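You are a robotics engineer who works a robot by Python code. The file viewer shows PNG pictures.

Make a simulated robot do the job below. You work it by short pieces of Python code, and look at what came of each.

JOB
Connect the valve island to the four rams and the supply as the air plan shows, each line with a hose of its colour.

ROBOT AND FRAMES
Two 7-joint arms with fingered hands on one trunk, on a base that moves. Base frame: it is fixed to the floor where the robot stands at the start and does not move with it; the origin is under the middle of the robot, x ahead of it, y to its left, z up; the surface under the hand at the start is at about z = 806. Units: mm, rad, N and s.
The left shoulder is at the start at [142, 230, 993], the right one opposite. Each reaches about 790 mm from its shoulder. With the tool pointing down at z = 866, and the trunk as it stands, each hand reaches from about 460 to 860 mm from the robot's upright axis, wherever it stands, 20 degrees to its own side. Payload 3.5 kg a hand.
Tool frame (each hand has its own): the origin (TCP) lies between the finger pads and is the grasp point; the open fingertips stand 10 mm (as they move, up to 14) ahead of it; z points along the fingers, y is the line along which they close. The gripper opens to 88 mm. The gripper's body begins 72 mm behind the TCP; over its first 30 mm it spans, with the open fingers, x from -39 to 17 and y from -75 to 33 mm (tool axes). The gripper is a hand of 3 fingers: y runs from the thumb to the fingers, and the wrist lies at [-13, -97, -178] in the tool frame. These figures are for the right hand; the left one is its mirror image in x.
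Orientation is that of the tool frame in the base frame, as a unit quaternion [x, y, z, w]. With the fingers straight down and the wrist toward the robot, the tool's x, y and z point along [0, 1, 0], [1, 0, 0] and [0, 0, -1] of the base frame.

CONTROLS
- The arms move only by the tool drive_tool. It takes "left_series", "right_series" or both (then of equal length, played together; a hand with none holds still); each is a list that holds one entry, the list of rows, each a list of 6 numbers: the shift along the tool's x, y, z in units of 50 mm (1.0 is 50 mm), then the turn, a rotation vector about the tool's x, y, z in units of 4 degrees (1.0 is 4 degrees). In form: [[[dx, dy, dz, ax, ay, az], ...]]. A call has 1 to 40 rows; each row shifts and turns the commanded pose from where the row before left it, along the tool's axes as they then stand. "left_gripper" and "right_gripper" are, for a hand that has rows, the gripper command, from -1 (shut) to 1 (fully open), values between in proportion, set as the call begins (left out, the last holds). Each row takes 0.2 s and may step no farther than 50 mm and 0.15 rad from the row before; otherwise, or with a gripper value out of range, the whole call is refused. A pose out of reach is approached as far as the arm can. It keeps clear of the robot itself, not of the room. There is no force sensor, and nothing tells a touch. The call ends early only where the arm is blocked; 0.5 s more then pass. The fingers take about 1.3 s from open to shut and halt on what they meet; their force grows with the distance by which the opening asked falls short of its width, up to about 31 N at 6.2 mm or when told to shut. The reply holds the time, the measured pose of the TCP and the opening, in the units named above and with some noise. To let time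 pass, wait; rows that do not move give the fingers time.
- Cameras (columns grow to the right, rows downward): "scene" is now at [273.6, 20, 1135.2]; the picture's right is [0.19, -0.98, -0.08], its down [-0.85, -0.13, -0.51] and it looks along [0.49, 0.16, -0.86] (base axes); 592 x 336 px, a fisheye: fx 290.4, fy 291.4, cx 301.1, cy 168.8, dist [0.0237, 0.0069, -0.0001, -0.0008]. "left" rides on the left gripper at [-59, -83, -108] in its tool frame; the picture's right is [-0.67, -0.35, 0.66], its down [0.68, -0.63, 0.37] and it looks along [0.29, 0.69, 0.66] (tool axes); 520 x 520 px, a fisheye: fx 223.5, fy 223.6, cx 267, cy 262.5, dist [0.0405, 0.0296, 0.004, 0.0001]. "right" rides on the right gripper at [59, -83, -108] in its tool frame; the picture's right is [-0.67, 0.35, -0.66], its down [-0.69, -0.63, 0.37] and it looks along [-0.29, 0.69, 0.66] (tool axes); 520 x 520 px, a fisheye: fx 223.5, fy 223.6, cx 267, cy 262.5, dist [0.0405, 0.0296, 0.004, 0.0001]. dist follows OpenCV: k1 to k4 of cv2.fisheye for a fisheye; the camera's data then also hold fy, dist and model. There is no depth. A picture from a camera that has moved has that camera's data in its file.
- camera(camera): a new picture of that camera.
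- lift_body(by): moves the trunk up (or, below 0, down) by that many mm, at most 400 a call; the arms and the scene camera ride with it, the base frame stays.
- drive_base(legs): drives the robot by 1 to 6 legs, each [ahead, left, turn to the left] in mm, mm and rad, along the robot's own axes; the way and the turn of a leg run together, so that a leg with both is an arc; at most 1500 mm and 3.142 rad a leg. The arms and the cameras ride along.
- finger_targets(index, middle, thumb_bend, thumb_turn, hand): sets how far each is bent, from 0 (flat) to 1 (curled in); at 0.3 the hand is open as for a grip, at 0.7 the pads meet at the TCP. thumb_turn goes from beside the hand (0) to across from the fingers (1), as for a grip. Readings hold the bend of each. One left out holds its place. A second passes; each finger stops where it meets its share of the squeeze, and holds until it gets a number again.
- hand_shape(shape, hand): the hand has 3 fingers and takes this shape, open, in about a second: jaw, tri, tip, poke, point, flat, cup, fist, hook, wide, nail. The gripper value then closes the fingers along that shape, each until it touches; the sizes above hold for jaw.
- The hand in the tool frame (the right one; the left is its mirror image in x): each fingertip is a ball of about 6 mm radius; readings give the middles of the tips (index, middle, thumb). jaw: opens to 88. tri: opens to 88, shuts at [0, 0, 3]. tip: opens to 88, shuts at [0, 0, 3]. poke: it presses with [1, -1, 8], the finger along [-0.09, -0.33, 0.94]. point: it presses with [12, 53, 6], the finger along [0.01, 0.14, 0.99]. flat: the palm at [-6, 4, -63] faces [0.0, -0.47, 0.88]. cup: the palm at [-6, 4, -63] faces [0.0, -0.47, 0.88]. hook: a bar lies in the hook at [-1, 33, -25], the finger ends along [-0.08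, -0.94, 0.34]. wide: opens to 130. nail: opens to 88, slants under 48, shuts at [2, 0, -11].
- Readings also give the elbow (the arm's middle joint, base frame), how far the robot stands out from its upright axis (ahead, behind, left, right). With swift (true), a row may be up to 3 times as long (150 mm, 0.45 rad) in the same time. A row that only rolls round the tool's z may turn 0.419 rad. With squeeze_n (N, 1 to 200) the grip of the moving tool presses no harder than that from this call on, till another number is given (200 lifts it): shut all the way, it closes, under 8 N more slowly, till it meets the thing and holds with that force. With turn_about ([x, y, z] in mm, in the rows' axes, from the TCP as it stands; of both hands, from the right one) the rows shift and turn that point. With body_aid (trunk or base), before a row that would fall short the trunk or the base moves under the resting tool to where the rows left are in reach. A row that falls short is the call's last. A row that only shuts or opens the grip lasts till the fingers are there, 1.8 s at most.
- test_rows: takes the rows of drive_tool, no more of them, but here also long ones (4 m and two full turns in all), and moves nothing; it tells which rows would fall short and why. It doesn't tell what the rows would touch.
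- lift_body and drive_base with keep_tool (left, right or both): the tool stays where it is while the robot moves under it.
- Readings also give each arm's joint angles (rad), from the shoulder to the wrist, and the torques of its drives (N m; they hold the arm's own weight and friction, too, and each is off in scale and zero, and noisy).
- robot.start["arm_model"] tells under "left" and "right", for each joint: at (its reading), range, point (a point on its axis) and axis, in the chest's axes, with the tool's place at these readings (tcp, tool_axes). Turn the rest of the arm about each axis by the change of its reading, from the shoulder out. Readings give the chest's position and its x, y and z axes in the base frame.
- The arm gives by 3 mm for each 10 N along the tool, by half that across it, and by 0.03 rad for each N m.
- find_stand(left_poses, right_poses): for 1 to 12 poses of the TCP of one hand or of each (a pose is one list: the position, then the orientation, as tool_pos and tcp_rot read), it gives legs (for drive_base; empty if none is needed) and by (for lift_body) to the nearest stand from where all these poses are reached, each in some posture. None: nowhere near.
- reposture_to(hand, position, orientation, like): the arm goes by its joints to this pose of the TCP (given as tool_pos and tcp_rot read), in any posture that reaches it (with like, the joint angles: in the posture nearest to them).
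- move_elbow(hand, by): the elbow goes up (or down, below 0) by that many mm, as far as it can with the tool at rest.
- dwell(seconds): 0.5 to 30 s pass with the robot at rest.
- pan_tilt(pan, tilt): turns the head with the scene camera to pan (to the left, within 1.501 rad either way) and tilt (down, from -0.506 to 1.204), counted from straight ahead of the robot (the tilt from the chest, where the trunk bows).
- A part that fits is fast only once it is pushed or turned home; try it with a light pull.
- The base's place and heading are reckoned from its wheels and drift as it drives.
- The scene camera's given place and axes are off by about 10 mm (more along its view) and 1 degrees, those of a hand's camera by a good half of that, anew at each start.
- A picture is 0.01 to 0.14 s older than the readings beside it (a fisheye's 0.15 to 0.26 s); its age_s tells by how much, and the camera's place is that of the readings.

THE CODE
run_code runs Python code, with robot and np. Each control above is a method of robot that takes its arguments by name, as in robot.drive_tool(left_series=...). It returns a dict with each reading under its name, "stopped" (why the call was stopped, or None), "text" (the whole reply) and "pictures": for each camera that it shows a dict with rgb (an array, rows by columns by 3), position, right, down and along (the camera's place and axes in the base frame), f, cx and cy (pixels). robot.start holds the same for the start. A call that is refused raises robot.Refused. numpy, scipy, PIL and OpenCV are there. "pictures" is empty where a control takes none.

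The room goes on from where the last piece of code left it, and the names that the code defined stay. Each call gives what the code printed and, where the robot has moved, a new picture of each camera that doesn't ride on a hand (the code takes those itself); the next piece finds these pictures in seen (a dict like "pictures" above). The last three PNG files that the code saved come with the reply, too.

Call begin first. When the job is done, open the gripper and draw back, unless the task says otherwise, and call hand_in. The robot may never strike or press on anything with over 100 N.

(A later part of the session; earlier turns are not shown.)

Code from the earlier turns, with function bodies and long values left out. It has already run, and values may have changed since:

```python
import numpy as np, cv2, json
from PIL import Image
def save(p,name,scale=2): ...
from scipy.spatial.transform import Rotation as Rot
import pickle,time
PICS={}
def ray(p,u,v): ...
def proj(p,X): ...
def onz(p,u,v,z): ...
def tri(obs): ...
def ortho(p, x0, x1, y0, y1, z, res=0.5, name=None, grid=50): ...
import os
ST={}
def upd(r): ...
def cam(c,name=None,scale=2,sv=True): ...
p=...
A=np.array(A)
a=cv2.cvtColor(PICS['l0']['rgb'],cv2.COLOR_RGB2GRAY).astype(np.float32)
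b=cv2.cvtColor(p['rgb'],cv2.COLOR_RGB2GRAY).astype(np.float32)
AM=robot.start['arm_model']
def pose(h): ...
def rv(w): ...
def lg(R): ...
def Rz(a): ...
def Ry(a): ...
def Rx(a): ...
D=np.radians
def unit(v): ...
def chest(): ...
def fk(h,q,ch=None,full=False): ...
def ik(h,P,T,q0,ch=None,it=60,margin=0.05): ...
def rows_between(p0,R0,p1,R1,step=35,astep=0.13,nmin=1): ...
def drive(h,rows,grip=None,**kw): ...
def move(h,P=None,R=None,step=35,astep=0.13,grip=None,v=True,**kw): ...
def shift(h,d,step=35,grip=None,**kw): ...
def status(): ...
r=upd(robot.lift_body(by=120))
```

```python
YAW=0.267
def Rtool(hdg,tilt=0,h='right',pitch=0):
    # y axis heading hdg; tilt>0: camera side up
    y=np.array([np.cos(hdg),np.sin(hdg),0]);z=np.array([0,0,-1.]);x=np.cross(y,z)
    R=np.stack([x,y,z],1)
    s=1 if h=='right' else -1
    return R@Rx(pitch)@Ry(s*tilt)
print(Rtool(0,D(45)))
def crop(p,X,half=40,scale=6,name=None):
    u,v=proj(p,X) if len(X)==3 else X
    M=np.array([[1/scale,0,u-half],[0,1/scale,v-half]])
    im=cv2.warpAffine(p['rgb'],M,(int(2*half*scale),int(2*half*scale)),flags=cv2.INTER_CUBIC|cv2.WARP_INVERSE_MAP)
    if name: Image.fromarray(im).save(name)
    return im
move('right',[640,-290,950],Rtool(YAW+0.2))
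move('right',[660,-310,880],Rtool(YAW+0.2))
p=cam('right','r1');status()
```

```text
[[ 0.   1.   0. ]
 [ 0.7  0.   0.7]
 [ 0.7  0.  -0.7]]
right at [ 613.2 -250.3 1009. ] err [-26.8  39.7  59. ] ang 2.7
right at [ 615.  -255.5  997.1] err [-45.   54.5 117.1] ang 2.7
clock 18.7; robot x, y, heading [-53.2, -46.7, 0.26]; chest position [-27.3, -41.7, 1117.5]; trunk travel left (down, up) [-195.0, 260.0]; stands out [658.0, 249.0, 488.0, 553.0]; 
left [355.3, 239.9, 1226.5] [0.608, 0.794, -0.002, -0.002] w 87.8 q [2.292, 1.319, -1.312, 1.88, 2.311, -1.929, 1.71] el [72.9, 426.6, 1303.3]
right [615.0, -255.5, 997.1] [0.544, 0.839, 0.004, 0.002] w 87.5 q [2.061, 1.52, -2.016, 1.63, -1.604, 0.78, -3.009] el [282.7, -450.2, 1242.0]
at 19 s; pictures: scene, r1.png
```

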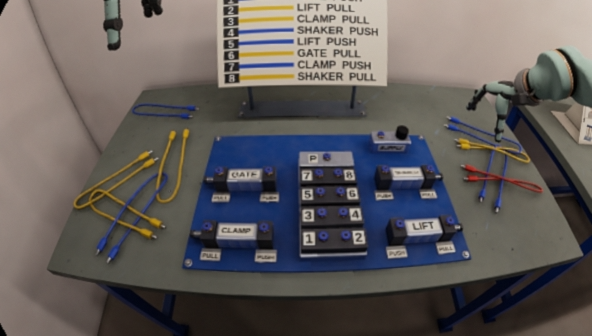

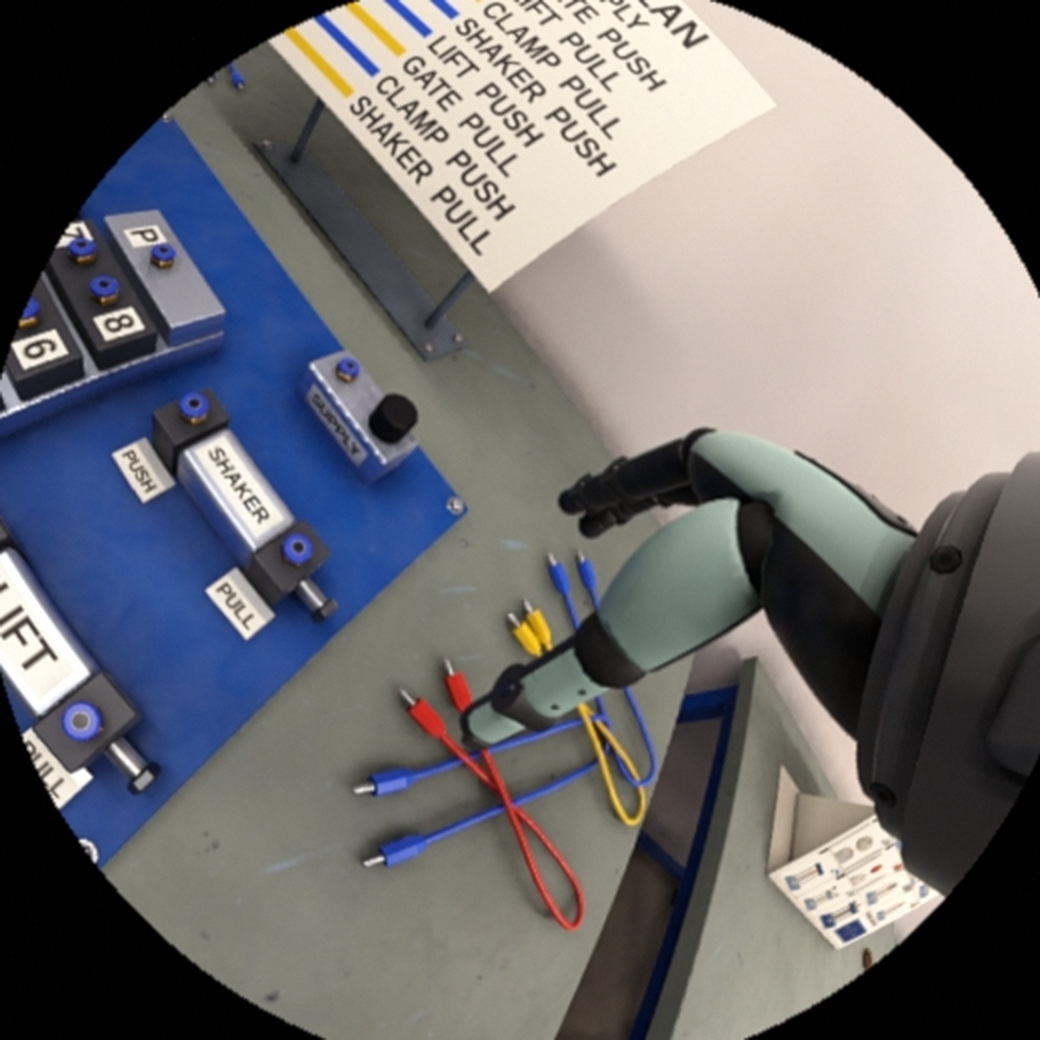

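```python
rng=np.random.default_rng(0)
def marg(h,q):
    rg=np.array(AM[h]['range']);return np.minimum(q-rg[:,0],rg[:,1]-q)
def iks(h,P,T,ch=None,n=30):
    rg=np.array(AM[h]['range']);out=[]
    for i in range(n):
        q0=rng.uniform(rg[:,0],rg[:,1]); q0[:4]=[rng.uniform(0.3,2.3),rng.uniform(0.2,1.5),rng.uniform(-1.8,0.5),rng.uniform(0.8,2)]
        q,e=ik(h,P,T,q0,ch,it=40)
        if e<2e-3: out.append(q)
    return out
def b2w(a,l,z):
    x,y,t=ST['robot x, y, heading'];return np.array([x+a*np.cos(t)-l*np.sin(t),y+a*np.sin(t)+l*np.cos(t),z])
t0=time.time()
for nm,tilt,z,hs in(('ins',-40,890,(0,40,80,120)),('pick',50,815,(-60,-30,0,30,60))):
  for hd in hs:
    P=b2w(520,-120,z);T=Rtool(YAW+D(hd),D(tilt))
    S=iks('right',P,T,n=25)
    S.sort(key=lambda q:-marg('right',q).min())
    print(nm,hd,len(S))
    for sg in(1,-1):
      for q in [q for q in S if q[5]*sg>0][:2]:
        pts=fk('right',q,full=True)[2]
        print('   ',np.round(q,2).tolist(),'m %.2f'%marg('right',q).min(),'el',pts[3],'w6',pts[5])
print(time.time()-t0)
```

```text
ins 0 19
    [0.72, -0.19, -0.32, 1.75, 1.44, 2.29, 2.21] m 0.21 el [ 205.8 -131.9  869.3] w6 [ 359.2   46.3 1034.5]
    [1.98, 0.54, -1.94, 1.78, -2.69, 1.92, -2.27] m 0.18 el [ 375.9 -186.8 1201.5] w6 [ 359.1   46.3 1034.4]
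    [1.91, 0.57, -1.86, 1.78, 1.69, -2.02, 2.12] m 0.70 el [ 381.4 -197.3 1185.2] w6 [ 359.2   46.3 1034.5]
    [1.93, 0.56, -1.89, 1.78, 1.69, -1.99, 2.12] m 0.68 el [ 380.1 -194.8 1189.4] w6 [ 359.2   46.3 1034.4]
ins 40 13
    [0.59, 0.1, -0.36, 2.09, 2.28, 1.98, 2.02] m 0.42 el [ 214.9 -225.1  844.4] w6 [ 339.1  -49.1 1034.6]
    [0.6, 0.14, -0.39, 2.09, 2.29, 1.99, 2.06] m 0.42 el [ 222.7 -233.4  847.4] w6 [ 339.1  -49.  1034.5]
    [0.68, 0.31, -0.51, 2.1, 0.61, -2.03, 0.46] m 0.41 el [ 258.2 -269.3  868.3] w6 [ 339.   -49.3 1034.4]
    [0.8, 0.51, -0.67, 2.11, 0.76, -2.03, 0.7] m 0.41 el [ 299.3 -304.1  908.2] w6 [ 339.1  -49.1 1034.5]
ins 80 18
    [0.8, 0.9, -0.66, 2.12, -2.72, 1.18, 2.35] m 0.15 el [ 305.7 -403.5  969.9] w6 [ 385.  -135.  1034.5]
    [1.22, 1.16, -1.22, 2.14, -2.7, 0.84, 2.9] m 0.10 el [ 341.8 -414.9 1082.9] w6 [ 385.  -135.  1034.4]
    [0.53, 0.15, -0.07, 2.11, 1.11, -1.85, -0.58] m 0.41 el [ 209.6 -252.6  839.6] w6 [ 385.1 -135.1 1034.4]
    [0.67, 0.71, -0.46, 2.12, 1.12, -1.37, -0.27] m 0.40 el [ 281.2 -377.1  919.1] w6 [ 385.  -135.2 1034.4]
ins 120 21
    [0.77, 0.8, -0.42, 1.8, -1.98, 1.41, 1.11] m 0.72 el [ 303.1 -385.5  950.4] w6 [ 475.4 -171.4 1034.5]
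    [0.78, 0.83, -0.46, 1.8, -1.93, 1.36, 1.13] m 0.71 el [ 306.2 -391.   959.1] w6 [ 475.4 -171.3 1034.5]
    [0.7, 0.6, -0.22, 1.79, 1.92, -1.69, -1.14] m 0.72 el [ 286.5 -348.3  909.6] w6 [ 475.5 -171.4 1034.4]
    [0.76, 0.78, -0.4, 1.8, 1.97, -1.43, -1.22] m 0.72 el [ 302.  -383.2  947.2] w6 [ 475.5 -171.4 1034.4]
pick -60 15
    [0.4, 0.32, -0.61, 2.02, 2.14, 1.71, -1.58] m 0.50 el [ 181.6 -304.9  831. ] w6 [309.8 -63.4 919.6]
    [0.43, 0.36, -0.65, 2.02, 2.15, 1.75, -1.54] m 0.49 el [ 193.9 -313.2  837.3] w6 [309.7 -63.4 919.6]
    [1.68, 0.68, -2.09, 2.03, 0.93, -1.87, -2.14] m 0.47 el [ 391.4 -252.2 1120.3] w6 [309.8 -63.5 919.6]
    [0.38, 0.28, -0.58, 2.02, 0.01, -1.68, 2.56] m 0.44 el [ 172.7 -298.6  826.9] w6 [309.6 -63.6 919.7]
pick -30 13
    [1.52, 1.0, -1.98, 2.07, 2.66, 1.19, -0.28] m 0.20 el [ 372.1 -358.5 1109.4] w6 [ 349.8 -144.1  919.5]
    [1.44, 1.03, -1.9, 2.07, 2.67, 1.18, -0.35] m 0.19 el [ 366.8 -369.6 1096.7] w6 [ 349.8 -144.1  919.5]
    [0.24, 0.22, -0.22, 2.04, 0.45, -1.18, 1.56] m 0.47 el [ 133.3 -303.2  817. ] w6 [ 349.7 -144.3  919.5]
    [0.53, 0.8, -0.74, 2.06, 0.33, -1.12, 2.37] m 0.46 el [ 245.9 -411.8  910. ] w6 [ 349.9 -144.2  919.6]
pick 0 22
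    [0.56, 0.88, -0.63, 1.84, -2.33, 0.65, -2.27] m 0.54 el [ 256.6 -426.4  931.7] w6 [ 424.8 -193.8  919.6]
    [0.69, 1.0, -0.84, 1.85, -2.36, 0.49, -2.01] m 0.51 el [ 279.9 -436.8  969.5] w6 [ 424.8 -193.8  919.6]
    [0.42, 0.6, -0.31, 1.83, 1.23, -0.97, 1.01] m 0.68 el [ 214.2 -383.1  870.8] w6 [ 424.9 -193.9  919.5]
    [0.68, 1.0, -0.83, 1.85, 1.03, -0.49, 1.37] m 0.67 el [ 279.6 -436.8  969.1] w6 [ 424.9 -193.9  919.5]
pick 30 20
    [1.03, 1.0, -1.16, 1.46, -0.94, 0.72, 2.68] m 0.32 el [ 334.2 -399.2 1019.8] w6 [ 514.7 -199.4  919.6]
    [0.62, 0.45, -0.12, 1.44, -2.19, 1.55, 2.69] m 0.31 el [ 258.8 -323.   876.9] w6 [ 514.7 -199.4  919.6]
    [0.62, 0.5, -0.18, 1.44, 1.89, -1.48, 0.44] m 0.90 el [ 262.9 -333.1  882.9] w6 [ 514.6 -199.5  919.5]
    [0.66, 0.63, -0.35, 1.44, 1.97, -1.31, 0.38] m 0.89 el [ 276.1 -359.   904.5] w6 [ 514.7 -199.5  919.5]
pick 60 22
    [1.32, 0.74, -1.49, 0.89, -0.83, 1.46, 1.93] m 0.86 el [ 375.8 -300.  1040.5] w6 [ 595.3 -159.3  919.6]
    [1.29, 0.74, -1.39, 0.89, -0.92, 1.48, 1.96] m 0.86 el [ 373.  -302.2 1032.3] w6 [ 595.3 -159.3  919.6]
    [1.6, 0.67, -2.19, 0.89, -2.45, -1.44, -0.69] m 0.38 el [ 389.4 -261.  1092.4] w6 [ 595.2 -159.4  919.5]
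    [1.59, -0.05, 2.18, 0.89, 0.04, -2.52, -0.35] m 0.35 el [ 340.5 -107.8 1042.4] w6 [ 595.1 -159.4  919.5]
3.101980686187744
at 19 s; pictures: none, as the robot has not moved
```

```python
def q_of(h): return np.array(ST[h+'_joint angles'])
def best_ik(h,P,T,ch=None,n=30,elz=980):
    S=iks(h,P,T,ch,n)
    sg=-1 if h=='right' else 1
    def sc(q):
        pts=fk(h,q,ch,True)[2]
        return -min(marg(h,q).min(),0.6)+(q[5]*sg<0)*1.0+max(0,elz-pts[3][2])/150+max(0,0.7-abs(q[5]))+0.1*abs(q[6])+max(0,pts[3][2]-elz-80)/500
    S.sort(key=sc)
    return S
def repost(h,P,T,q=None):
    if q is None:q=best_ik(h,np.array(P,float),T)[0]
    r=upd(robot.reposture_to(hand=h,position=[float(x) for x in P],orientation=Rot.from_matrix(T).as_quat().tolist(),like=[float(x) for x in q]))
    print(h,'like',np.round(q,2).tolist(),'got',ST[h+'_joint angles'],pose(h)[0])
for h,P,T in(('right',b2w(560,-220,1120),Rtool(YAW+0.4)),('left',b2w(560,220,1120),Rtool(YAW-0.4,0,'left'))):
    S=best_ik(h,P,T)
    for q in S[:3]:print(np.round(q,2).tolist(),fk(h,q,full=True)[2][3])
    try: repost(h,P,T,S[0])
    except robot.Refused as e: print('refused',e)
status()
```

```text
[1.35, 1.01, -0.38, 1.7, 1.96, -2.09, 1.09] [ 365.7 -374.6 1112.1]
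[1.5, 1.21, -0.71, 1.71, 1.99, -1.76, 0.98] [ 348.1 -404.7 1163.7]
[1.56, 1.25, -0.8, 1.71, 2.0, -1.68, 0.95] [ 343.1 -409.3 1176.7]
right like [1.35, 1.01, -0.38, 1.7, 1.96, -2.09, 1.09] got [1.475, 1.196, -0.649, 1.721, 1.997, -1.799, 0.995] [ 544.2 -115.3 1119.2]
[1.87, -0.26, 1.26, 1.72, 1.12, 2.7, 0.89] [ 258.9  115.8 1129.8]
[1.36, 1.03, -0.4, 1.7, -2.58, 2.07, 2.84] [ 144.4  445.6 1115.4]
[1.31, 0.91, -0.26, 1.69, -2.8, 2.25, 2.68] [ 161.   430.5 1092. ]
refused it found no way there; nothing moved
clock 22.5; robot x, y, heading [-53.2, -46.7, 0.26]; chest position [-27.5, -41.1, 1117.4]; trunk travel left (down, up) [-195.0, 260.0]; stands out [626.0, 249.0, 489.0, 523.0]; 
left [354.8, 242.0, 1226.9] [0.608, 0.794, -0.002, -0.002] w 87.8 q [2.292, 1.319, -1.312, 1.88, 2.311, -1.93, 1.71] el [72.9, 426.6, 1303.3]
right [544.2, -115.3, 1119.2] [0.435, 0.901, 0.0, -0.001] w 87.7 q [1.475, 1.196, -0.649, 1.721, 1.997, -1.799, 0.995] el [348.7, -404.0, 1159.8]
at 23 s; pictures: scene
```

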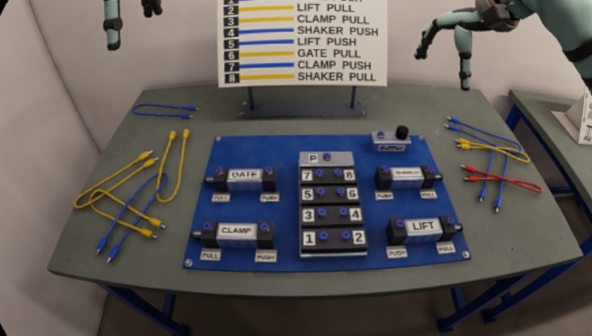

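```python
def best_ik(h,P,T,ch=None,n=30,elz=980):
    S=iks(h,P,T,ch,n)
    def sc(q):
        pts=fk(h,q,ch,True)[2]
        return -min(marg(h,q).min(),0.6)+(q[5]>0)*1.0+max(0,elz-pts[3][2])/150+max(0,0.7-abs(q[5]))+0.1*abs(q[6])+max(0,pts[3][2]-elz-80)/500
    S.sort(key=sc)
    return S
def test(h,P,R,via=[]):
    p0,R0=pose(h);rows=[]
    for P1,R1 in list(via)+[(P,R)]:
        P1=np.array(P1,float);rows+=rows_between(p0,R0,P1,R1,50,0.15);p0,R0=P1,R1
    r=robot.test_rows(**{h+'_series':[rows[:40]]});return r
r=test('right',[640,-300,870],Rtool(YAW+0.2));print({k:v for k,v in r.items() if k!='pictures'})
move('right',[620,-290,960],Rtool(YAW+0.2))
move('right',[620,-300,870],Rtool(YAW+0.2))
p=cam('right','r2');status()
```

```text
{'stopped': None, 'text': 'every row is in reach\nright fingertips at the last pose, as now bent (base frame): [[682.0, -274.0, 869.0], [689.0, -286.0, 868.0], [595.0, -323.0, 870.0]]', 'every row is in reach': '', 'right fingertips at the last pose, as now bent (base frame)': [[682.0, -274.0, 869.0], [689.0, -286.0, 868.0], [595.0, -323.0, 870.0]]}
right at [ 618.2 -291.6  961.8] err [-1.8 -1.6  1.8] ang 0.4
right at [ 620.7 -300.2  867.7] err [ 0.7 -0.2 -2.3] ang 0.3
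clock 25.8; robot x, y, heading [-53.2, -46.7, 0.26]; chest position [-27.4, -41.8, 1117.5]; trunk travel left (down, up) [-195.0, 260.0]; stands out [653.0, 249.0, 488.0, 570.0]; 
left [355.3, 239.8, 1226.4] [0.608, 0.794, 0.0, -0.001] w 87.8 q [2.292, 1.319, -1.312, 1.88, 2.311, -1.929, 1.71] el [72.9, 426.6, 1303.3]
right [620.7, -300.2, 867.7] [0.523, 0.852, -0.002, 0.001] w 87.7 q [0.724, 1.243, -0.461, 1.494, 1.574, -1.147, 0.396] el [278.2, -476.2, 1041.0]
at 26 s; pictures: scene, r2.png
```

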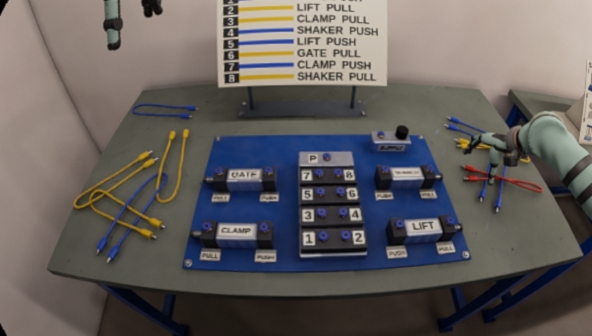

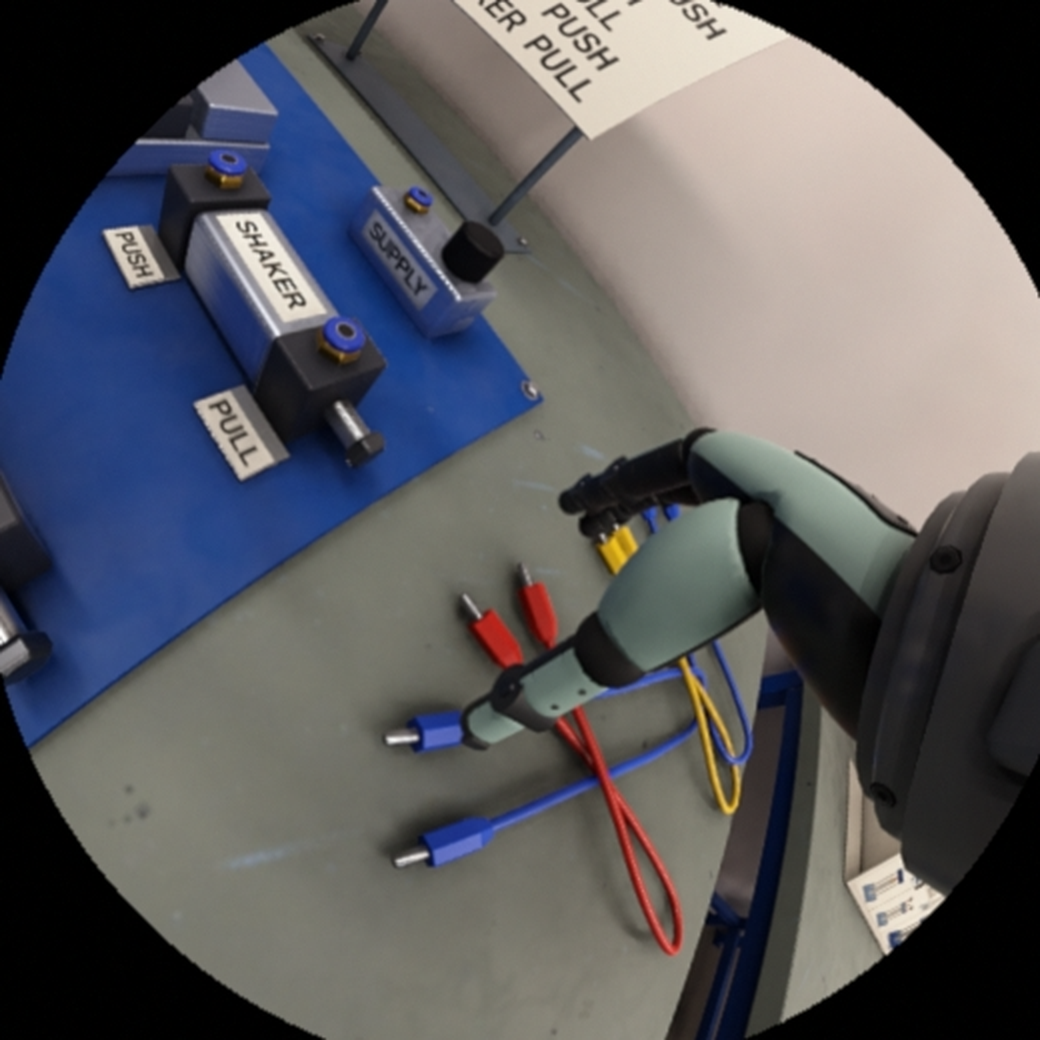

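```python
a=crop(PICS['r2'],(222,395),45,10)
move('right',[630,-390,865],Rtool(YAW+0.3,D(-30)))
p=cam('right','r3',sv=True);status()
b=crop(p,[585,-345,813],60,7.5)
Image.fromarray(np.hstack([a,b])).save('c.png')
```

```text
right at [ 629.5 -388.7  866.6] err [-0.5  1.3  1.6] ang 0.3
clock 27.1; robot x, y, heading [-53.2, -46.7, 0.26]; chest position [-28.7, -42.7, 1119.0]; trunk travel left (down, up) [-195.0, 260.0]; stands out [636.0, 249.0, 488.0, 584.0]; 
left [354.9, 239.7, 1226.5] [0.608, 0.794, 0.0, -0.001] w 87.8 q [2.29, 1.319, -1.312, 1.878, 2.311, -1.929, 1.709] el [73.5, 426.7, 1306.1]
right [629.5, -388.7, 866.6] [0.464, 0.847, -0.122, 0.227] w 87.7 q [0.574, 1.354, -0.463, 1.614, 1.096, -1.002, 0.316] el [250.0, -506.9, 1057.3]
at 27 s; pictures: scene, r3.png, c.png
```

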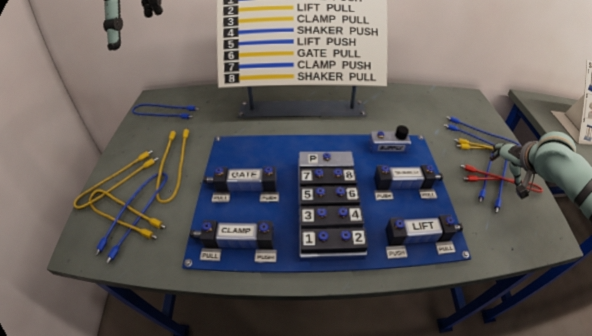

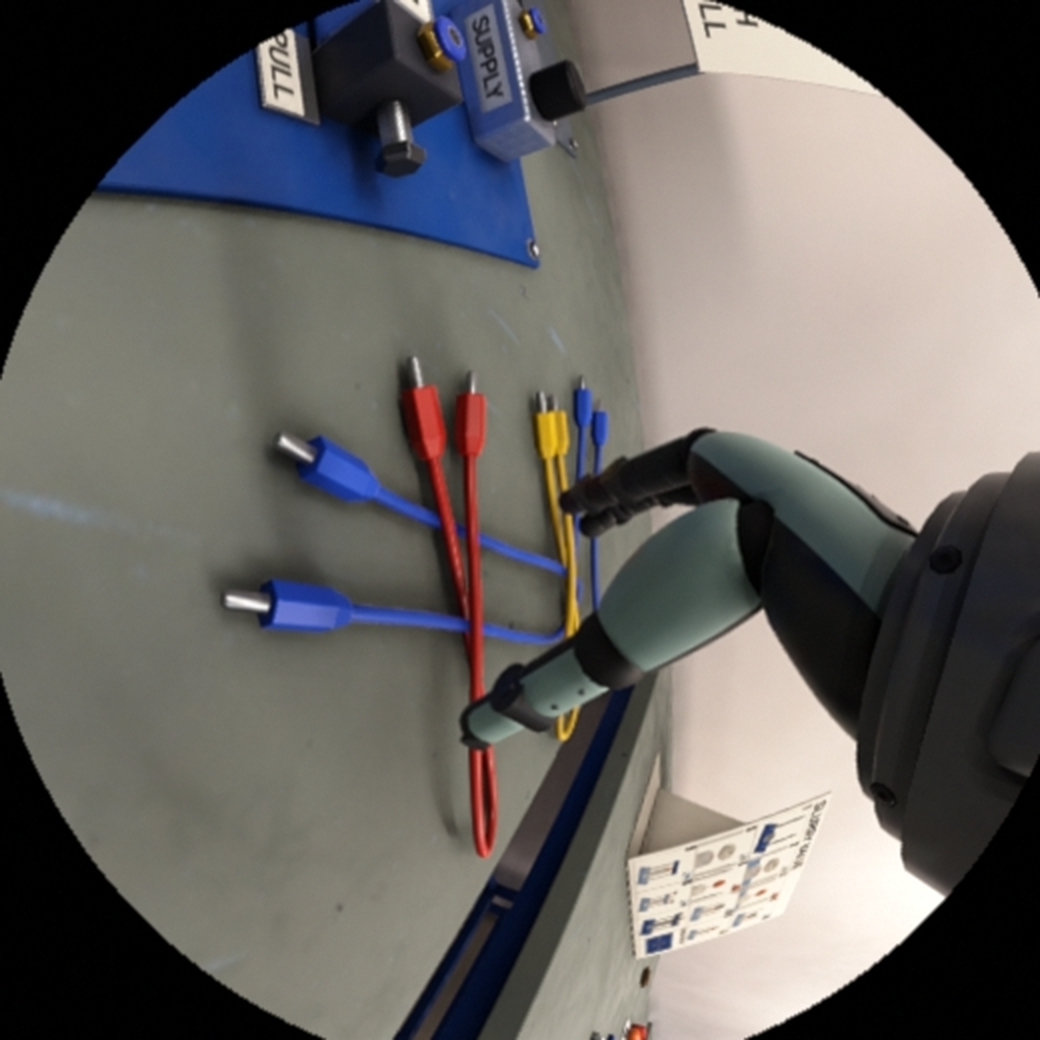

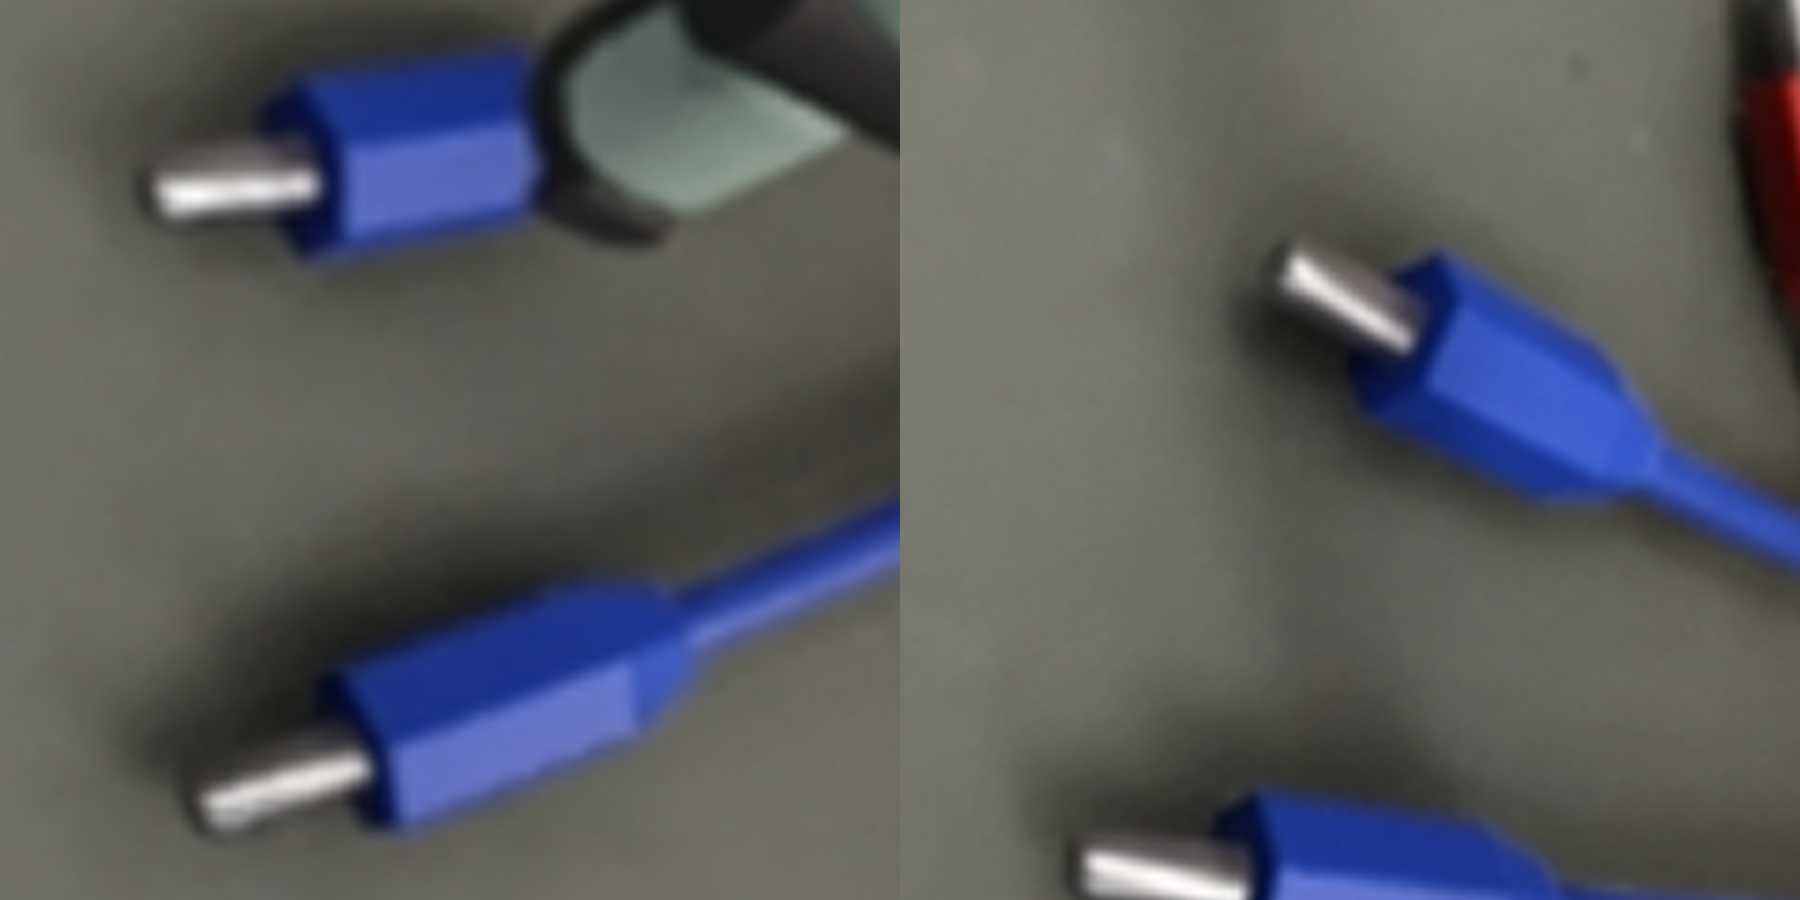

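```python
CAL=[]
def calshot(h,P,T):
    move(h,P,T,v=False); upd(robot.dwell(seconds=0.5))
    p=cam(h); CAL.append(p); return p
def BW(a,l,z):  # board coordinates (origin near port 3/4 middle)
    return np.array([430+a*np.cos(YAW)-l*np.sin(YAW),25+a*np.sin(YAW)+l*np.cos(YAW),z])
move('right',[600,-330,980],Rtool(YAW+0.3),v=False)
for a,l,z,hd,t,pt in [(60,-220,960,30,0,0),(100,-200,950,60,0,-15),(60,-120,960,10,0,-20),(120,-60,960,40,-20,-10),(60,-20,960,70,-30,0),(40,40,970,90,-30,0),(40,60,970,50,0,-20),(20,0,980,20,25,-15),(80,130,980,60,10,-20)]:
    calshot('right',BW(a,l,z),Rtool(YAW+D(hd),D(t),'right',D(pt)))
    print(ST['right_joint angles'])
def mosaic(ims,n,name=None):
    ims=list(ims)
    while len(ims)%n: ims.append(np.zeros_like(ims[0]))
    M=np.vstack([np.hstack(ims[i:i+n]) for i in range(0,len(ims),n)])
    if name:Image.fromarray(M).save(name)
    return M
_=mosaic([p['rgb'] for p in CAL],3,'m.png')
def intool(p):
    h=p['cam'];P=np.array(p['st'][h+'_tool_pos']);T=Rot.from_quat(p['st'][h+'_tcp_rot']).as_matrix()
    return T.T@(p['position']-P),T.T@np.stack([p['right'],p['down'],p['along']],1)
for p in CAL:
    a,b=intool(p);print(a,lg(b)*1000)
```

```text
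[0.955, 1.283, -0.534, 1.854, 1.758, -1.381, 0.588]
[0.897, 1.047, -0.363, 1.497, 2.133, -1.363, -0.309]
[0.852, 0.962, -0.524, 2.194, 0.988, -1.593, 1.37]
[1.157, 0.82, -0.726, 1.854, 1.129, -1.468, 0.745]
[1.213, 0.857, -0.808, 1.993, 1.332, -1.436, 0.298]
[1.258, 0.773, -0.812, 1.937, 1.51, -1.328, -0.059]
[1.101, 0.689, -0.693, 1.972, 1.234, -1.262, 0.74]
[0.922, 0.824, -0.525, 2.142, 1.246, -1.332, 1.3]
[1.26, 0.487, -0.684, 1.508, 1.609, -1.15, 0.288]
[  58.2  -82.3 -108. ] [-726.3  817.3 2282.5]
[  59.1  -82.7 -106.9] [-726.8  814.1 2283.6]
[  59.6  -83.  -108. ] [-723.6  819.5 2284.1]
[  58.1  -82.  -108.2] [-724.9  815.8 2284.2]
[  59.3  -83.4 -106.1] [-725.7  817.8 2280.4]
[  59.2  -82.5 -107. ] [-724.9  819.3 2281.3]
[  58.3  -82.4 -106.3] [-728.6  819.3 2282.2]
[  57.1  -83.8 -108.8] [-726.8  815.6 2282.5]
[  58.3  -82.5 -107. ] [-726.   818.  2282.6]
at 48 s; pictures: scene, m.png
```

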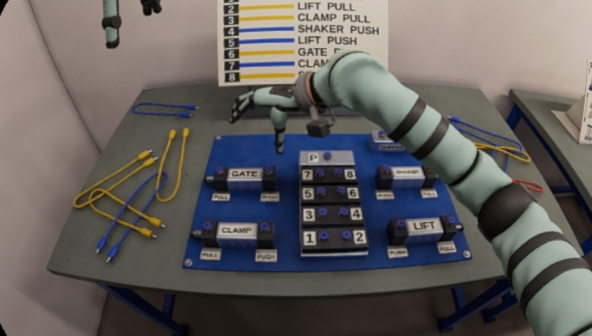

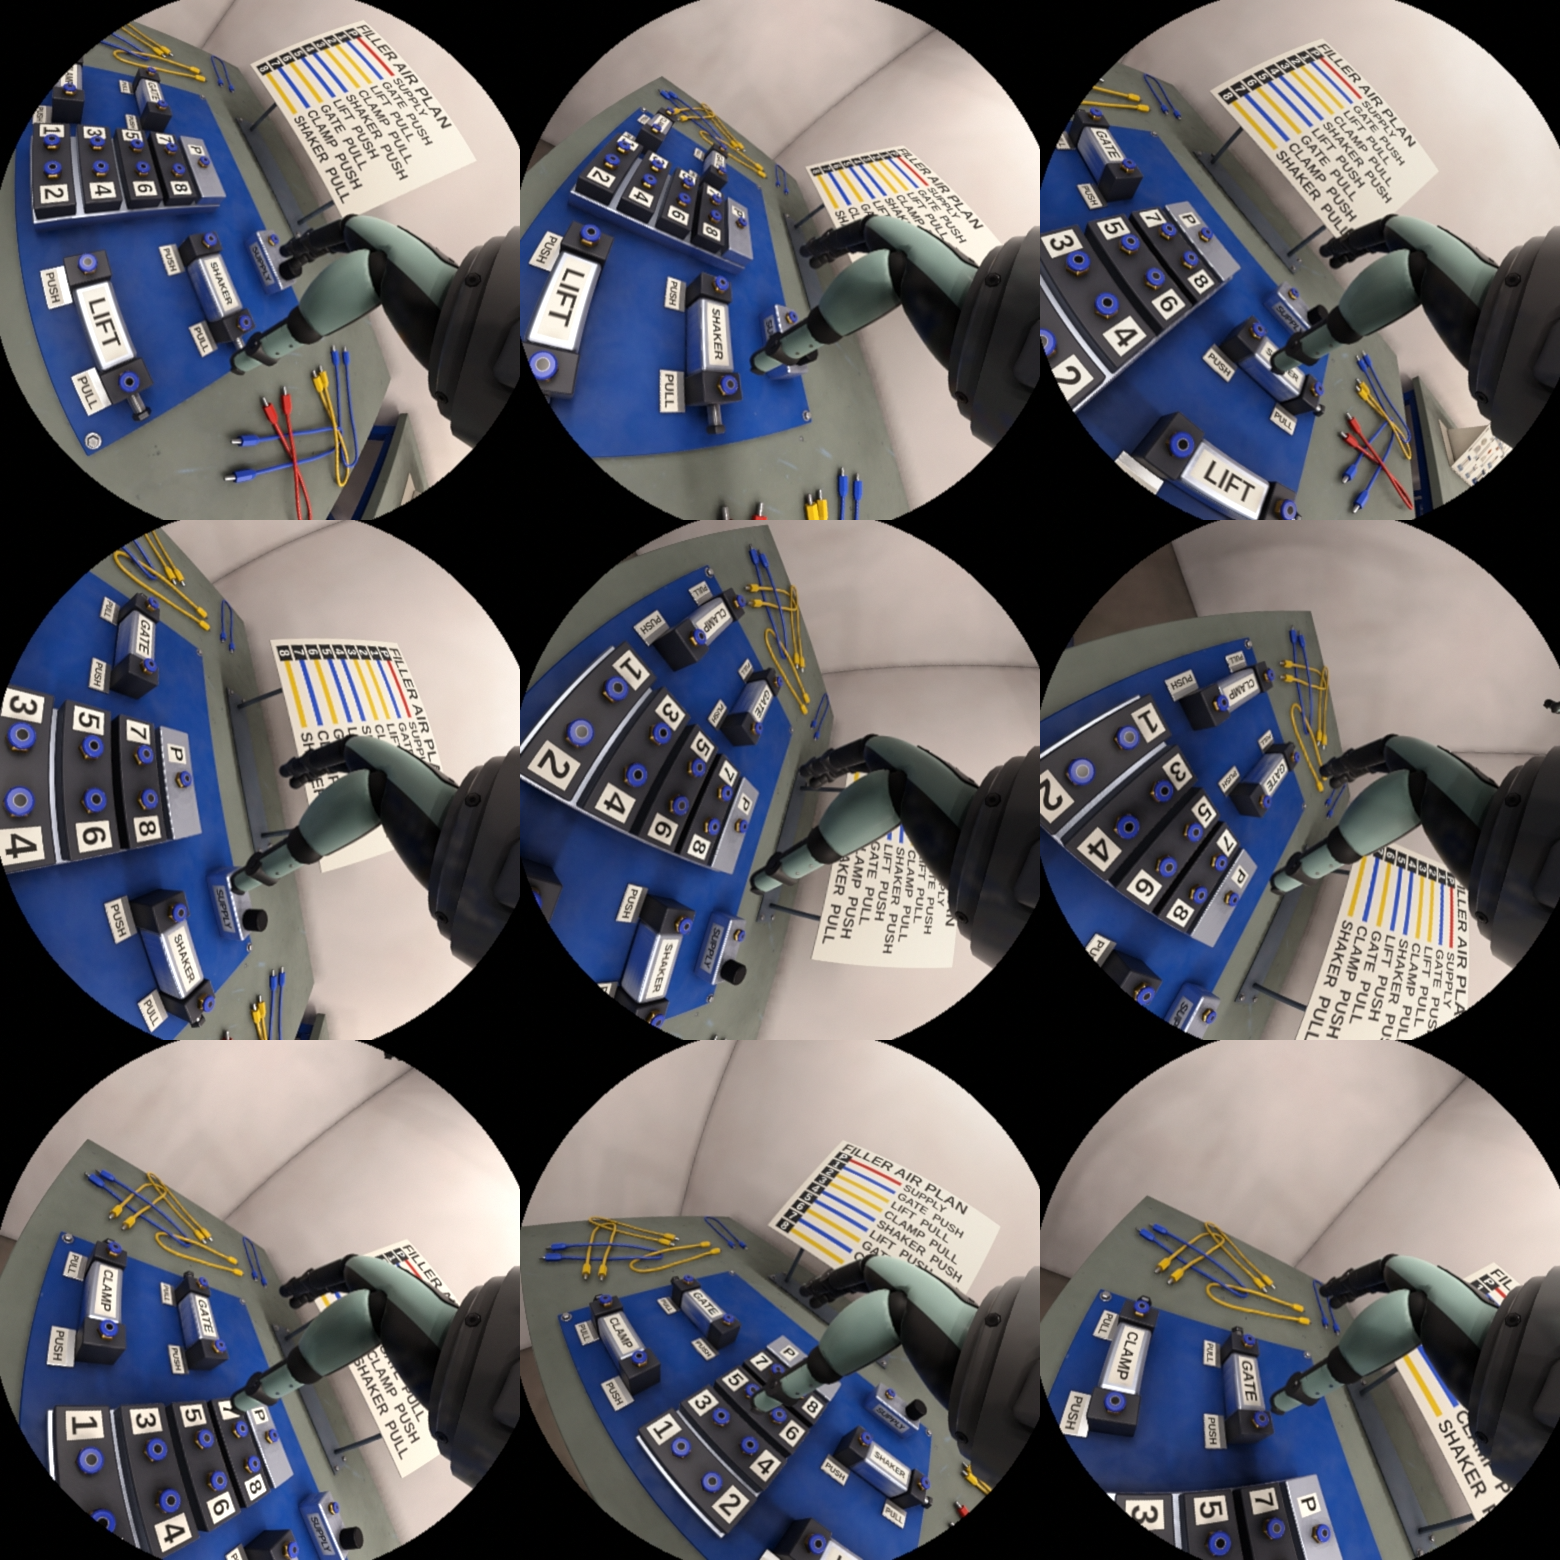

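```python
def heading(): return ST['robot x, y, heading'][2]
def park(h,z=1100):
    s=1 if h=='left' else -1
    p,R=pose(h)
    if p[2]<1000: move(h,[p[0],p[1],1010],v=False)
    move(h,b2w(450,s*300,z),Rtool(heading()-s*0.3,0,h),v=False)
park('right')
move('left',BW(40,240,1060),Rtool(YAW-0.4,0,'left'))
for a,l,z,hd,t,pt in [(60,260,960,30,0,0),(100,240,950,60,0,-15),(60,160,960,10,0,-20),(120,90,960,40,-20,-10),(60,30,960,70,-30,0),(40,-20,970,90,-30,0),(40,-20,970,50,0,-20),(20,40,980,20,25,-15),(80,-90,980,60,10,-20)]:
    calshot('left',BW(a,l,z),Rtool(YAW-D(hd),D(t),'left',D(pt)))
    print(ST['left_joint angles'])
park('left')
for pn,tl in((0,0.75),(0.5,0.7),(-0.5,0.7),(0,0.5),(0,1.0),(0,0.75)):
    upd(robot.pan_tilt(pan=pn,tilt=tl));upd(robot.dwell(seconds=0.5));CAL.append(cam('scene'))
_=mosaic([p['rgb'] for p in CAL[9:18]],3,'m.png')
```

```text
left at [ 404.6  266.4 1061.8] err [-0.7 -0.6  1.8] ang 0.4
[1.463, 1.351, -1.211, 1.937, 1.653, -1.054, 0.785]
[1.213, 1.215, -0.963, 1.634, 2.157, -0.862, -0.339]
[1.339, 1.019, -1.103, 2.171, 0.969, -1.58, 1.827]
[1.559, 0.796, -1.23, 1.761, 1.122, -1.299, 1.07]
[1.639, 0.726, -1.286, 1.854, 1.237, -1.22, 0.611]
[1.67, 0.682, -1.274, 1.785, 1.412, -0.993, 0.14]
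[1.452, 0.689, -1.105, 1.868, 1.08, -1.035, 1.052]
[1.269, 0.85, -0.941, 2.091, 1.077, -1.189, 1.637]
[1.527, 0.461, -1.054, 1.361, 1.635, -0.815, 0.335]
at 88 s; pictures: scene, m.png
```

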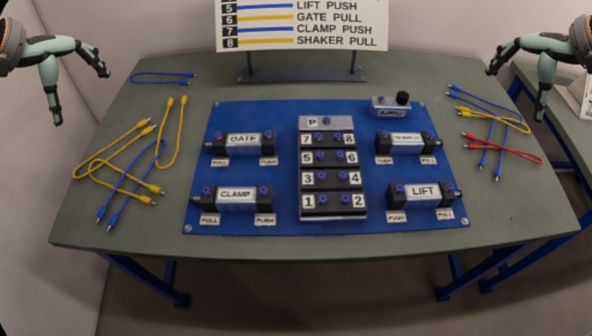

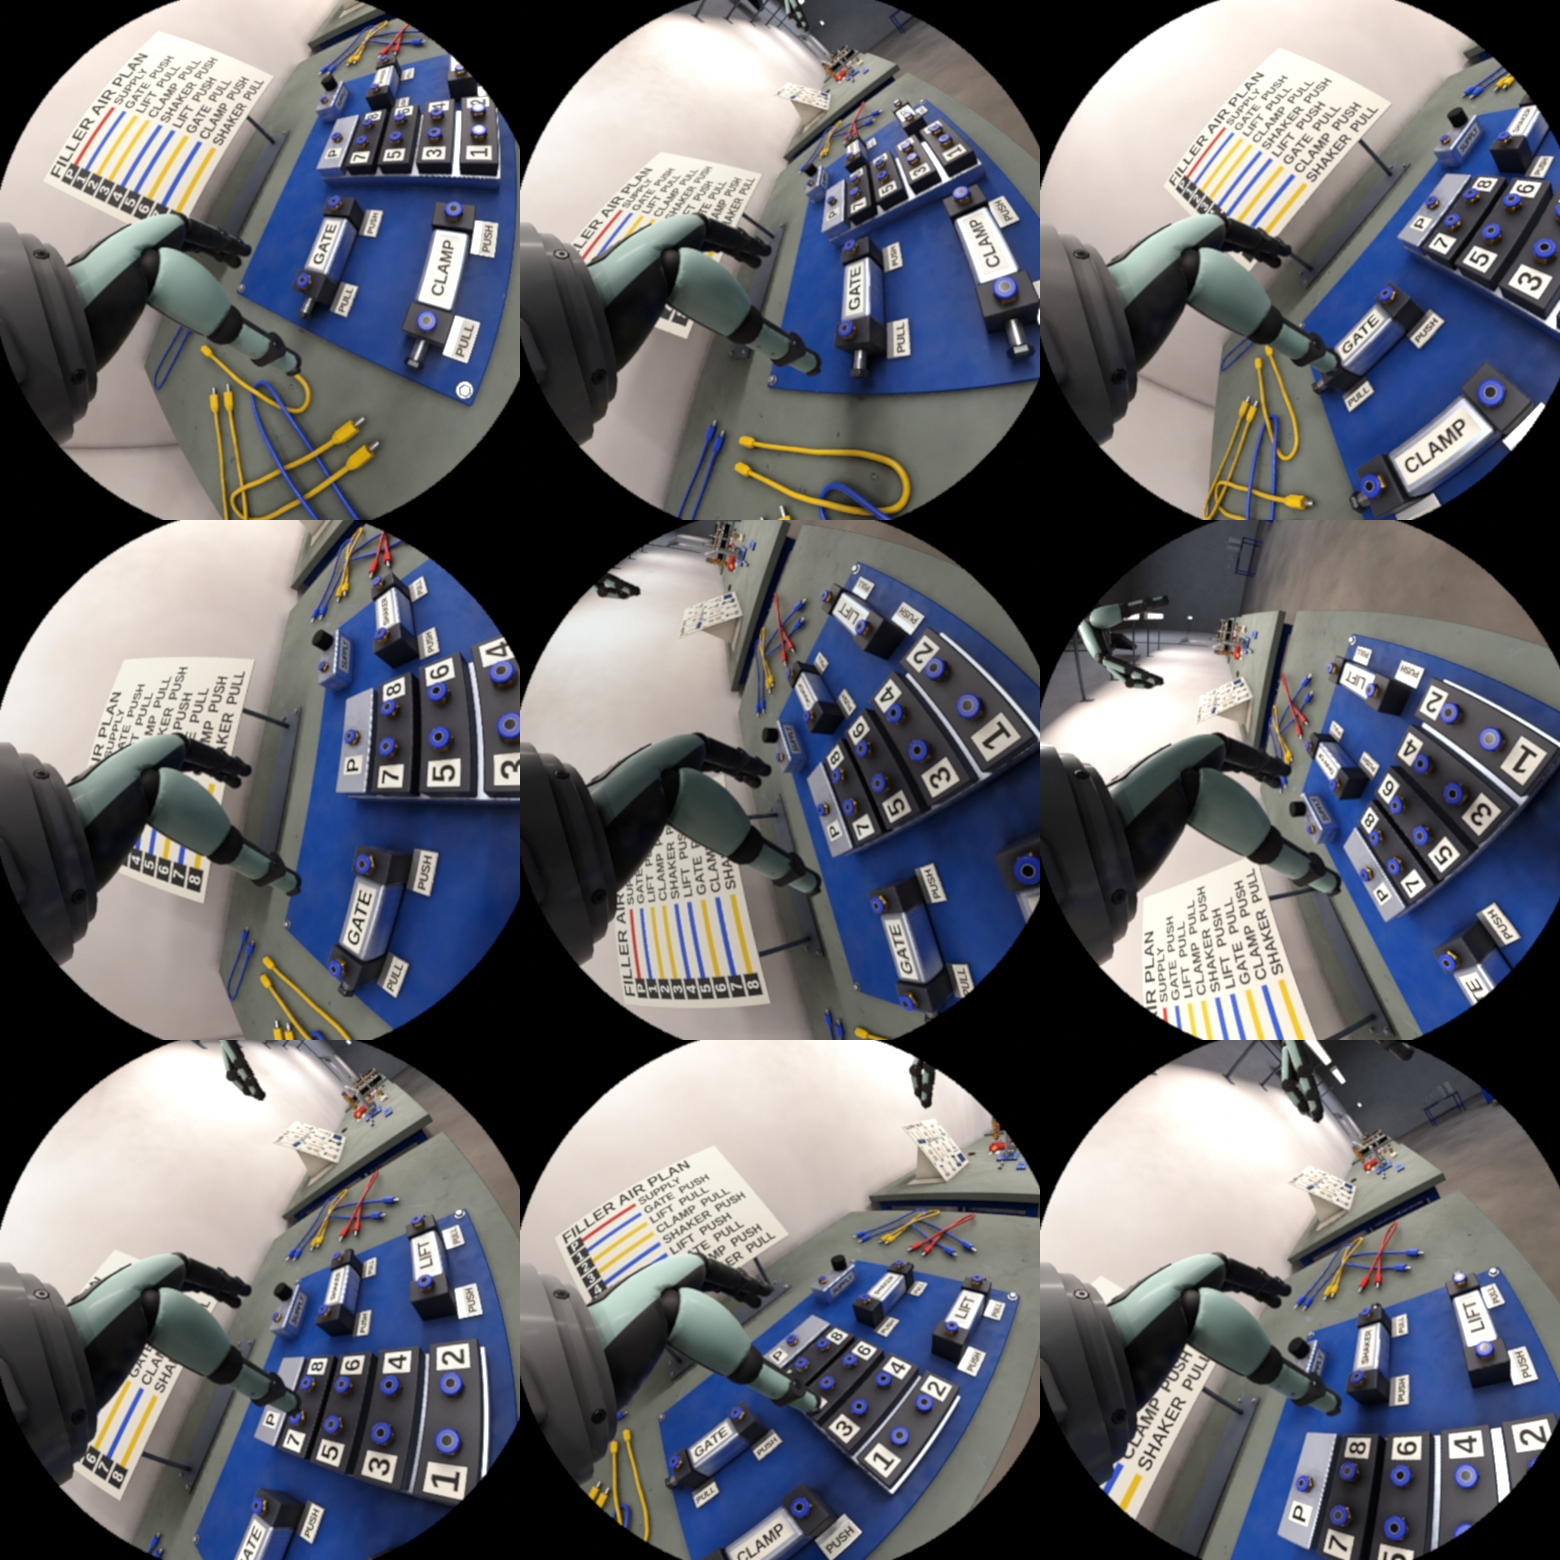

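```python
sCpx={'1':(681,557),'2':(777,534),'3':(655,453),'4':(744,432),'5':(633,362),'6':(716,344),'7':(616,287),'8':(691,270),'P':(637,214),'GL':(247,376),'GS':(421,325),'CL':(226,619),'CS':(431,573),'SS':(873,220),'SL':(1036,197),'LS':(986,430),'LL':(1162,381),'SUP':(826,105)}
c0={'1':(52,141),'2':(52,168),'3':(99,141),'4':(100,168),'5':(140,142),'6':(143,168),'7':(173,145),'8':(179,168),'P':(203,160),'LS':(87,263),'LL':(129,382),'SS':(211,240),'SL':(245,322),'SUP':(275,241)}
c9={'CS':(453,209),'CL':(427,322),'GS':(332,202),'GL':(303,280),'1':(479,132),'P':(338,137)}
c3={'3':(21,215),'4':(19,280),'5':(92,226),'6':(94,279),'7':(145,235),'8':(148,278),'P':(184,258),'GS':(149,146),'GL':(151,86),'SS':(178,392),'SL':(208,483),'SUP':(233,363)}
PORT={}
for k,(u,v) in sCpx.items():
    obs=[(PICS['sC'],u/2.5-0.3,v/2.5-0.3)]
    for d,p in((c0,CAL[0]),(c9,CAL[9]),(c3,CAL[3])):
        if k in d:obs.append((p,*d[k]))
    X,e=tri(obs);PORT[k]=X;print(k,X,e)
def patch(p,X,half=20,res=0.25):
    g=np.arange(-half,half+1e-6,res)
    G=np.stack([X[0]-np.repeat(g[:,None],len(g),1),X[1]-np.repeat(g[None,:],len(g),0),np.full((len(g),len(g)),X[2])],-1)
    uv=proj(p,G).astype(np.float32)
    return cv2.remap(p['rgb'],uv[...,0],uv[...,1],cv2.INTER_CUBIC)
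_=mosaic([patch(CAL[i],PORT[k]) for i in(3,5,13,18) for k in('3','4','5','7','P','SS','GS','SUP')],8,'m.png')
```

```text
1 [384.4  28.5 859.9] [array([ 1.1, -4.6]), array([-2.1, -0.7]), array([1.7, 2.4])]
2 [393.4  -8.1 856.3] [array([-1.4, -2.1]), array([-2.3,  1.3])]
3 [433.   45.9 855.4] [array([-1.7, -2.7]), array([-3.1,  1.1]), array([0.8, 1.1])]
4 [443.2   5.8 854.2] [array([-1.2, -1.6]), array([-1.3,  0.9]), array([-0.8,  0.6])]
5 [482.8  59.7 856.6] [array([-1.2, -3.1]), array([-3.3,  1.7]), array([ 0.8, -0.2])]
6 [493.3  19.7 854. ] [array([-1. , -1.8]), array([-1.3,  0.9]), array([-0.8,  0.3])]
7 [531.2  72.6 857.2] [array([-0.5, -3.1]), array([-1.9,  1.6]), array([-0.9, -1.3])]
8 [541.9  33.7 855.4] [array([-0.3, -1.9]), array([-1.2,  1. ]), array([-0.8, -0.7])]
P [579.5  62.8 861.4] [array([ 1.8, -1.6]), array([-0.4, -1.3]), array([0. , 1.4]), array([-0.9,  0.3])]
GL [480.  275.8 859.4] [array([ 3.4, -4.5]), array([2.3, 4. ]), array([-0.3, -3. ])]
GS [509.2 173.8 860.5] [array([ 1.4, -4.7]), array([3.3, 2.9]), array([-0.4, -1.8])]
CL [343.5 238.4 862.3] [array([ 1.1, -4.7]), array([5.2, 4.4])]
CS [373.1 135.4 862.7] [array([ 0.5, -4.9]), array([4.9, 2.9])]
SS [581.6 -68.7 853. ] [array([ 0.7, -0.5]), array([-0.4,  0.2]), array([-0.2, -1.3])]
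SL [ 606.8 -173.2  856.6] [array([ 0.5, -1. ]), array([-0.2,  0. ]), array([-1.3, -0.7])]
LS [ 442.3 -106.7  855.5] [array([-0.6, -0.7]), array([-1. ,  0.8])]
LL [ 471.6 -212.   854.9] [array([-0.5, -0.5]), array([-0.7,  0.9])]
SUP [709.6 -50.3 839. ] [array([-0.,  2.]), array([-2.5,  1.1]), array([ 5.6, -0.8])]
at 88 s; pictures: m.png
```

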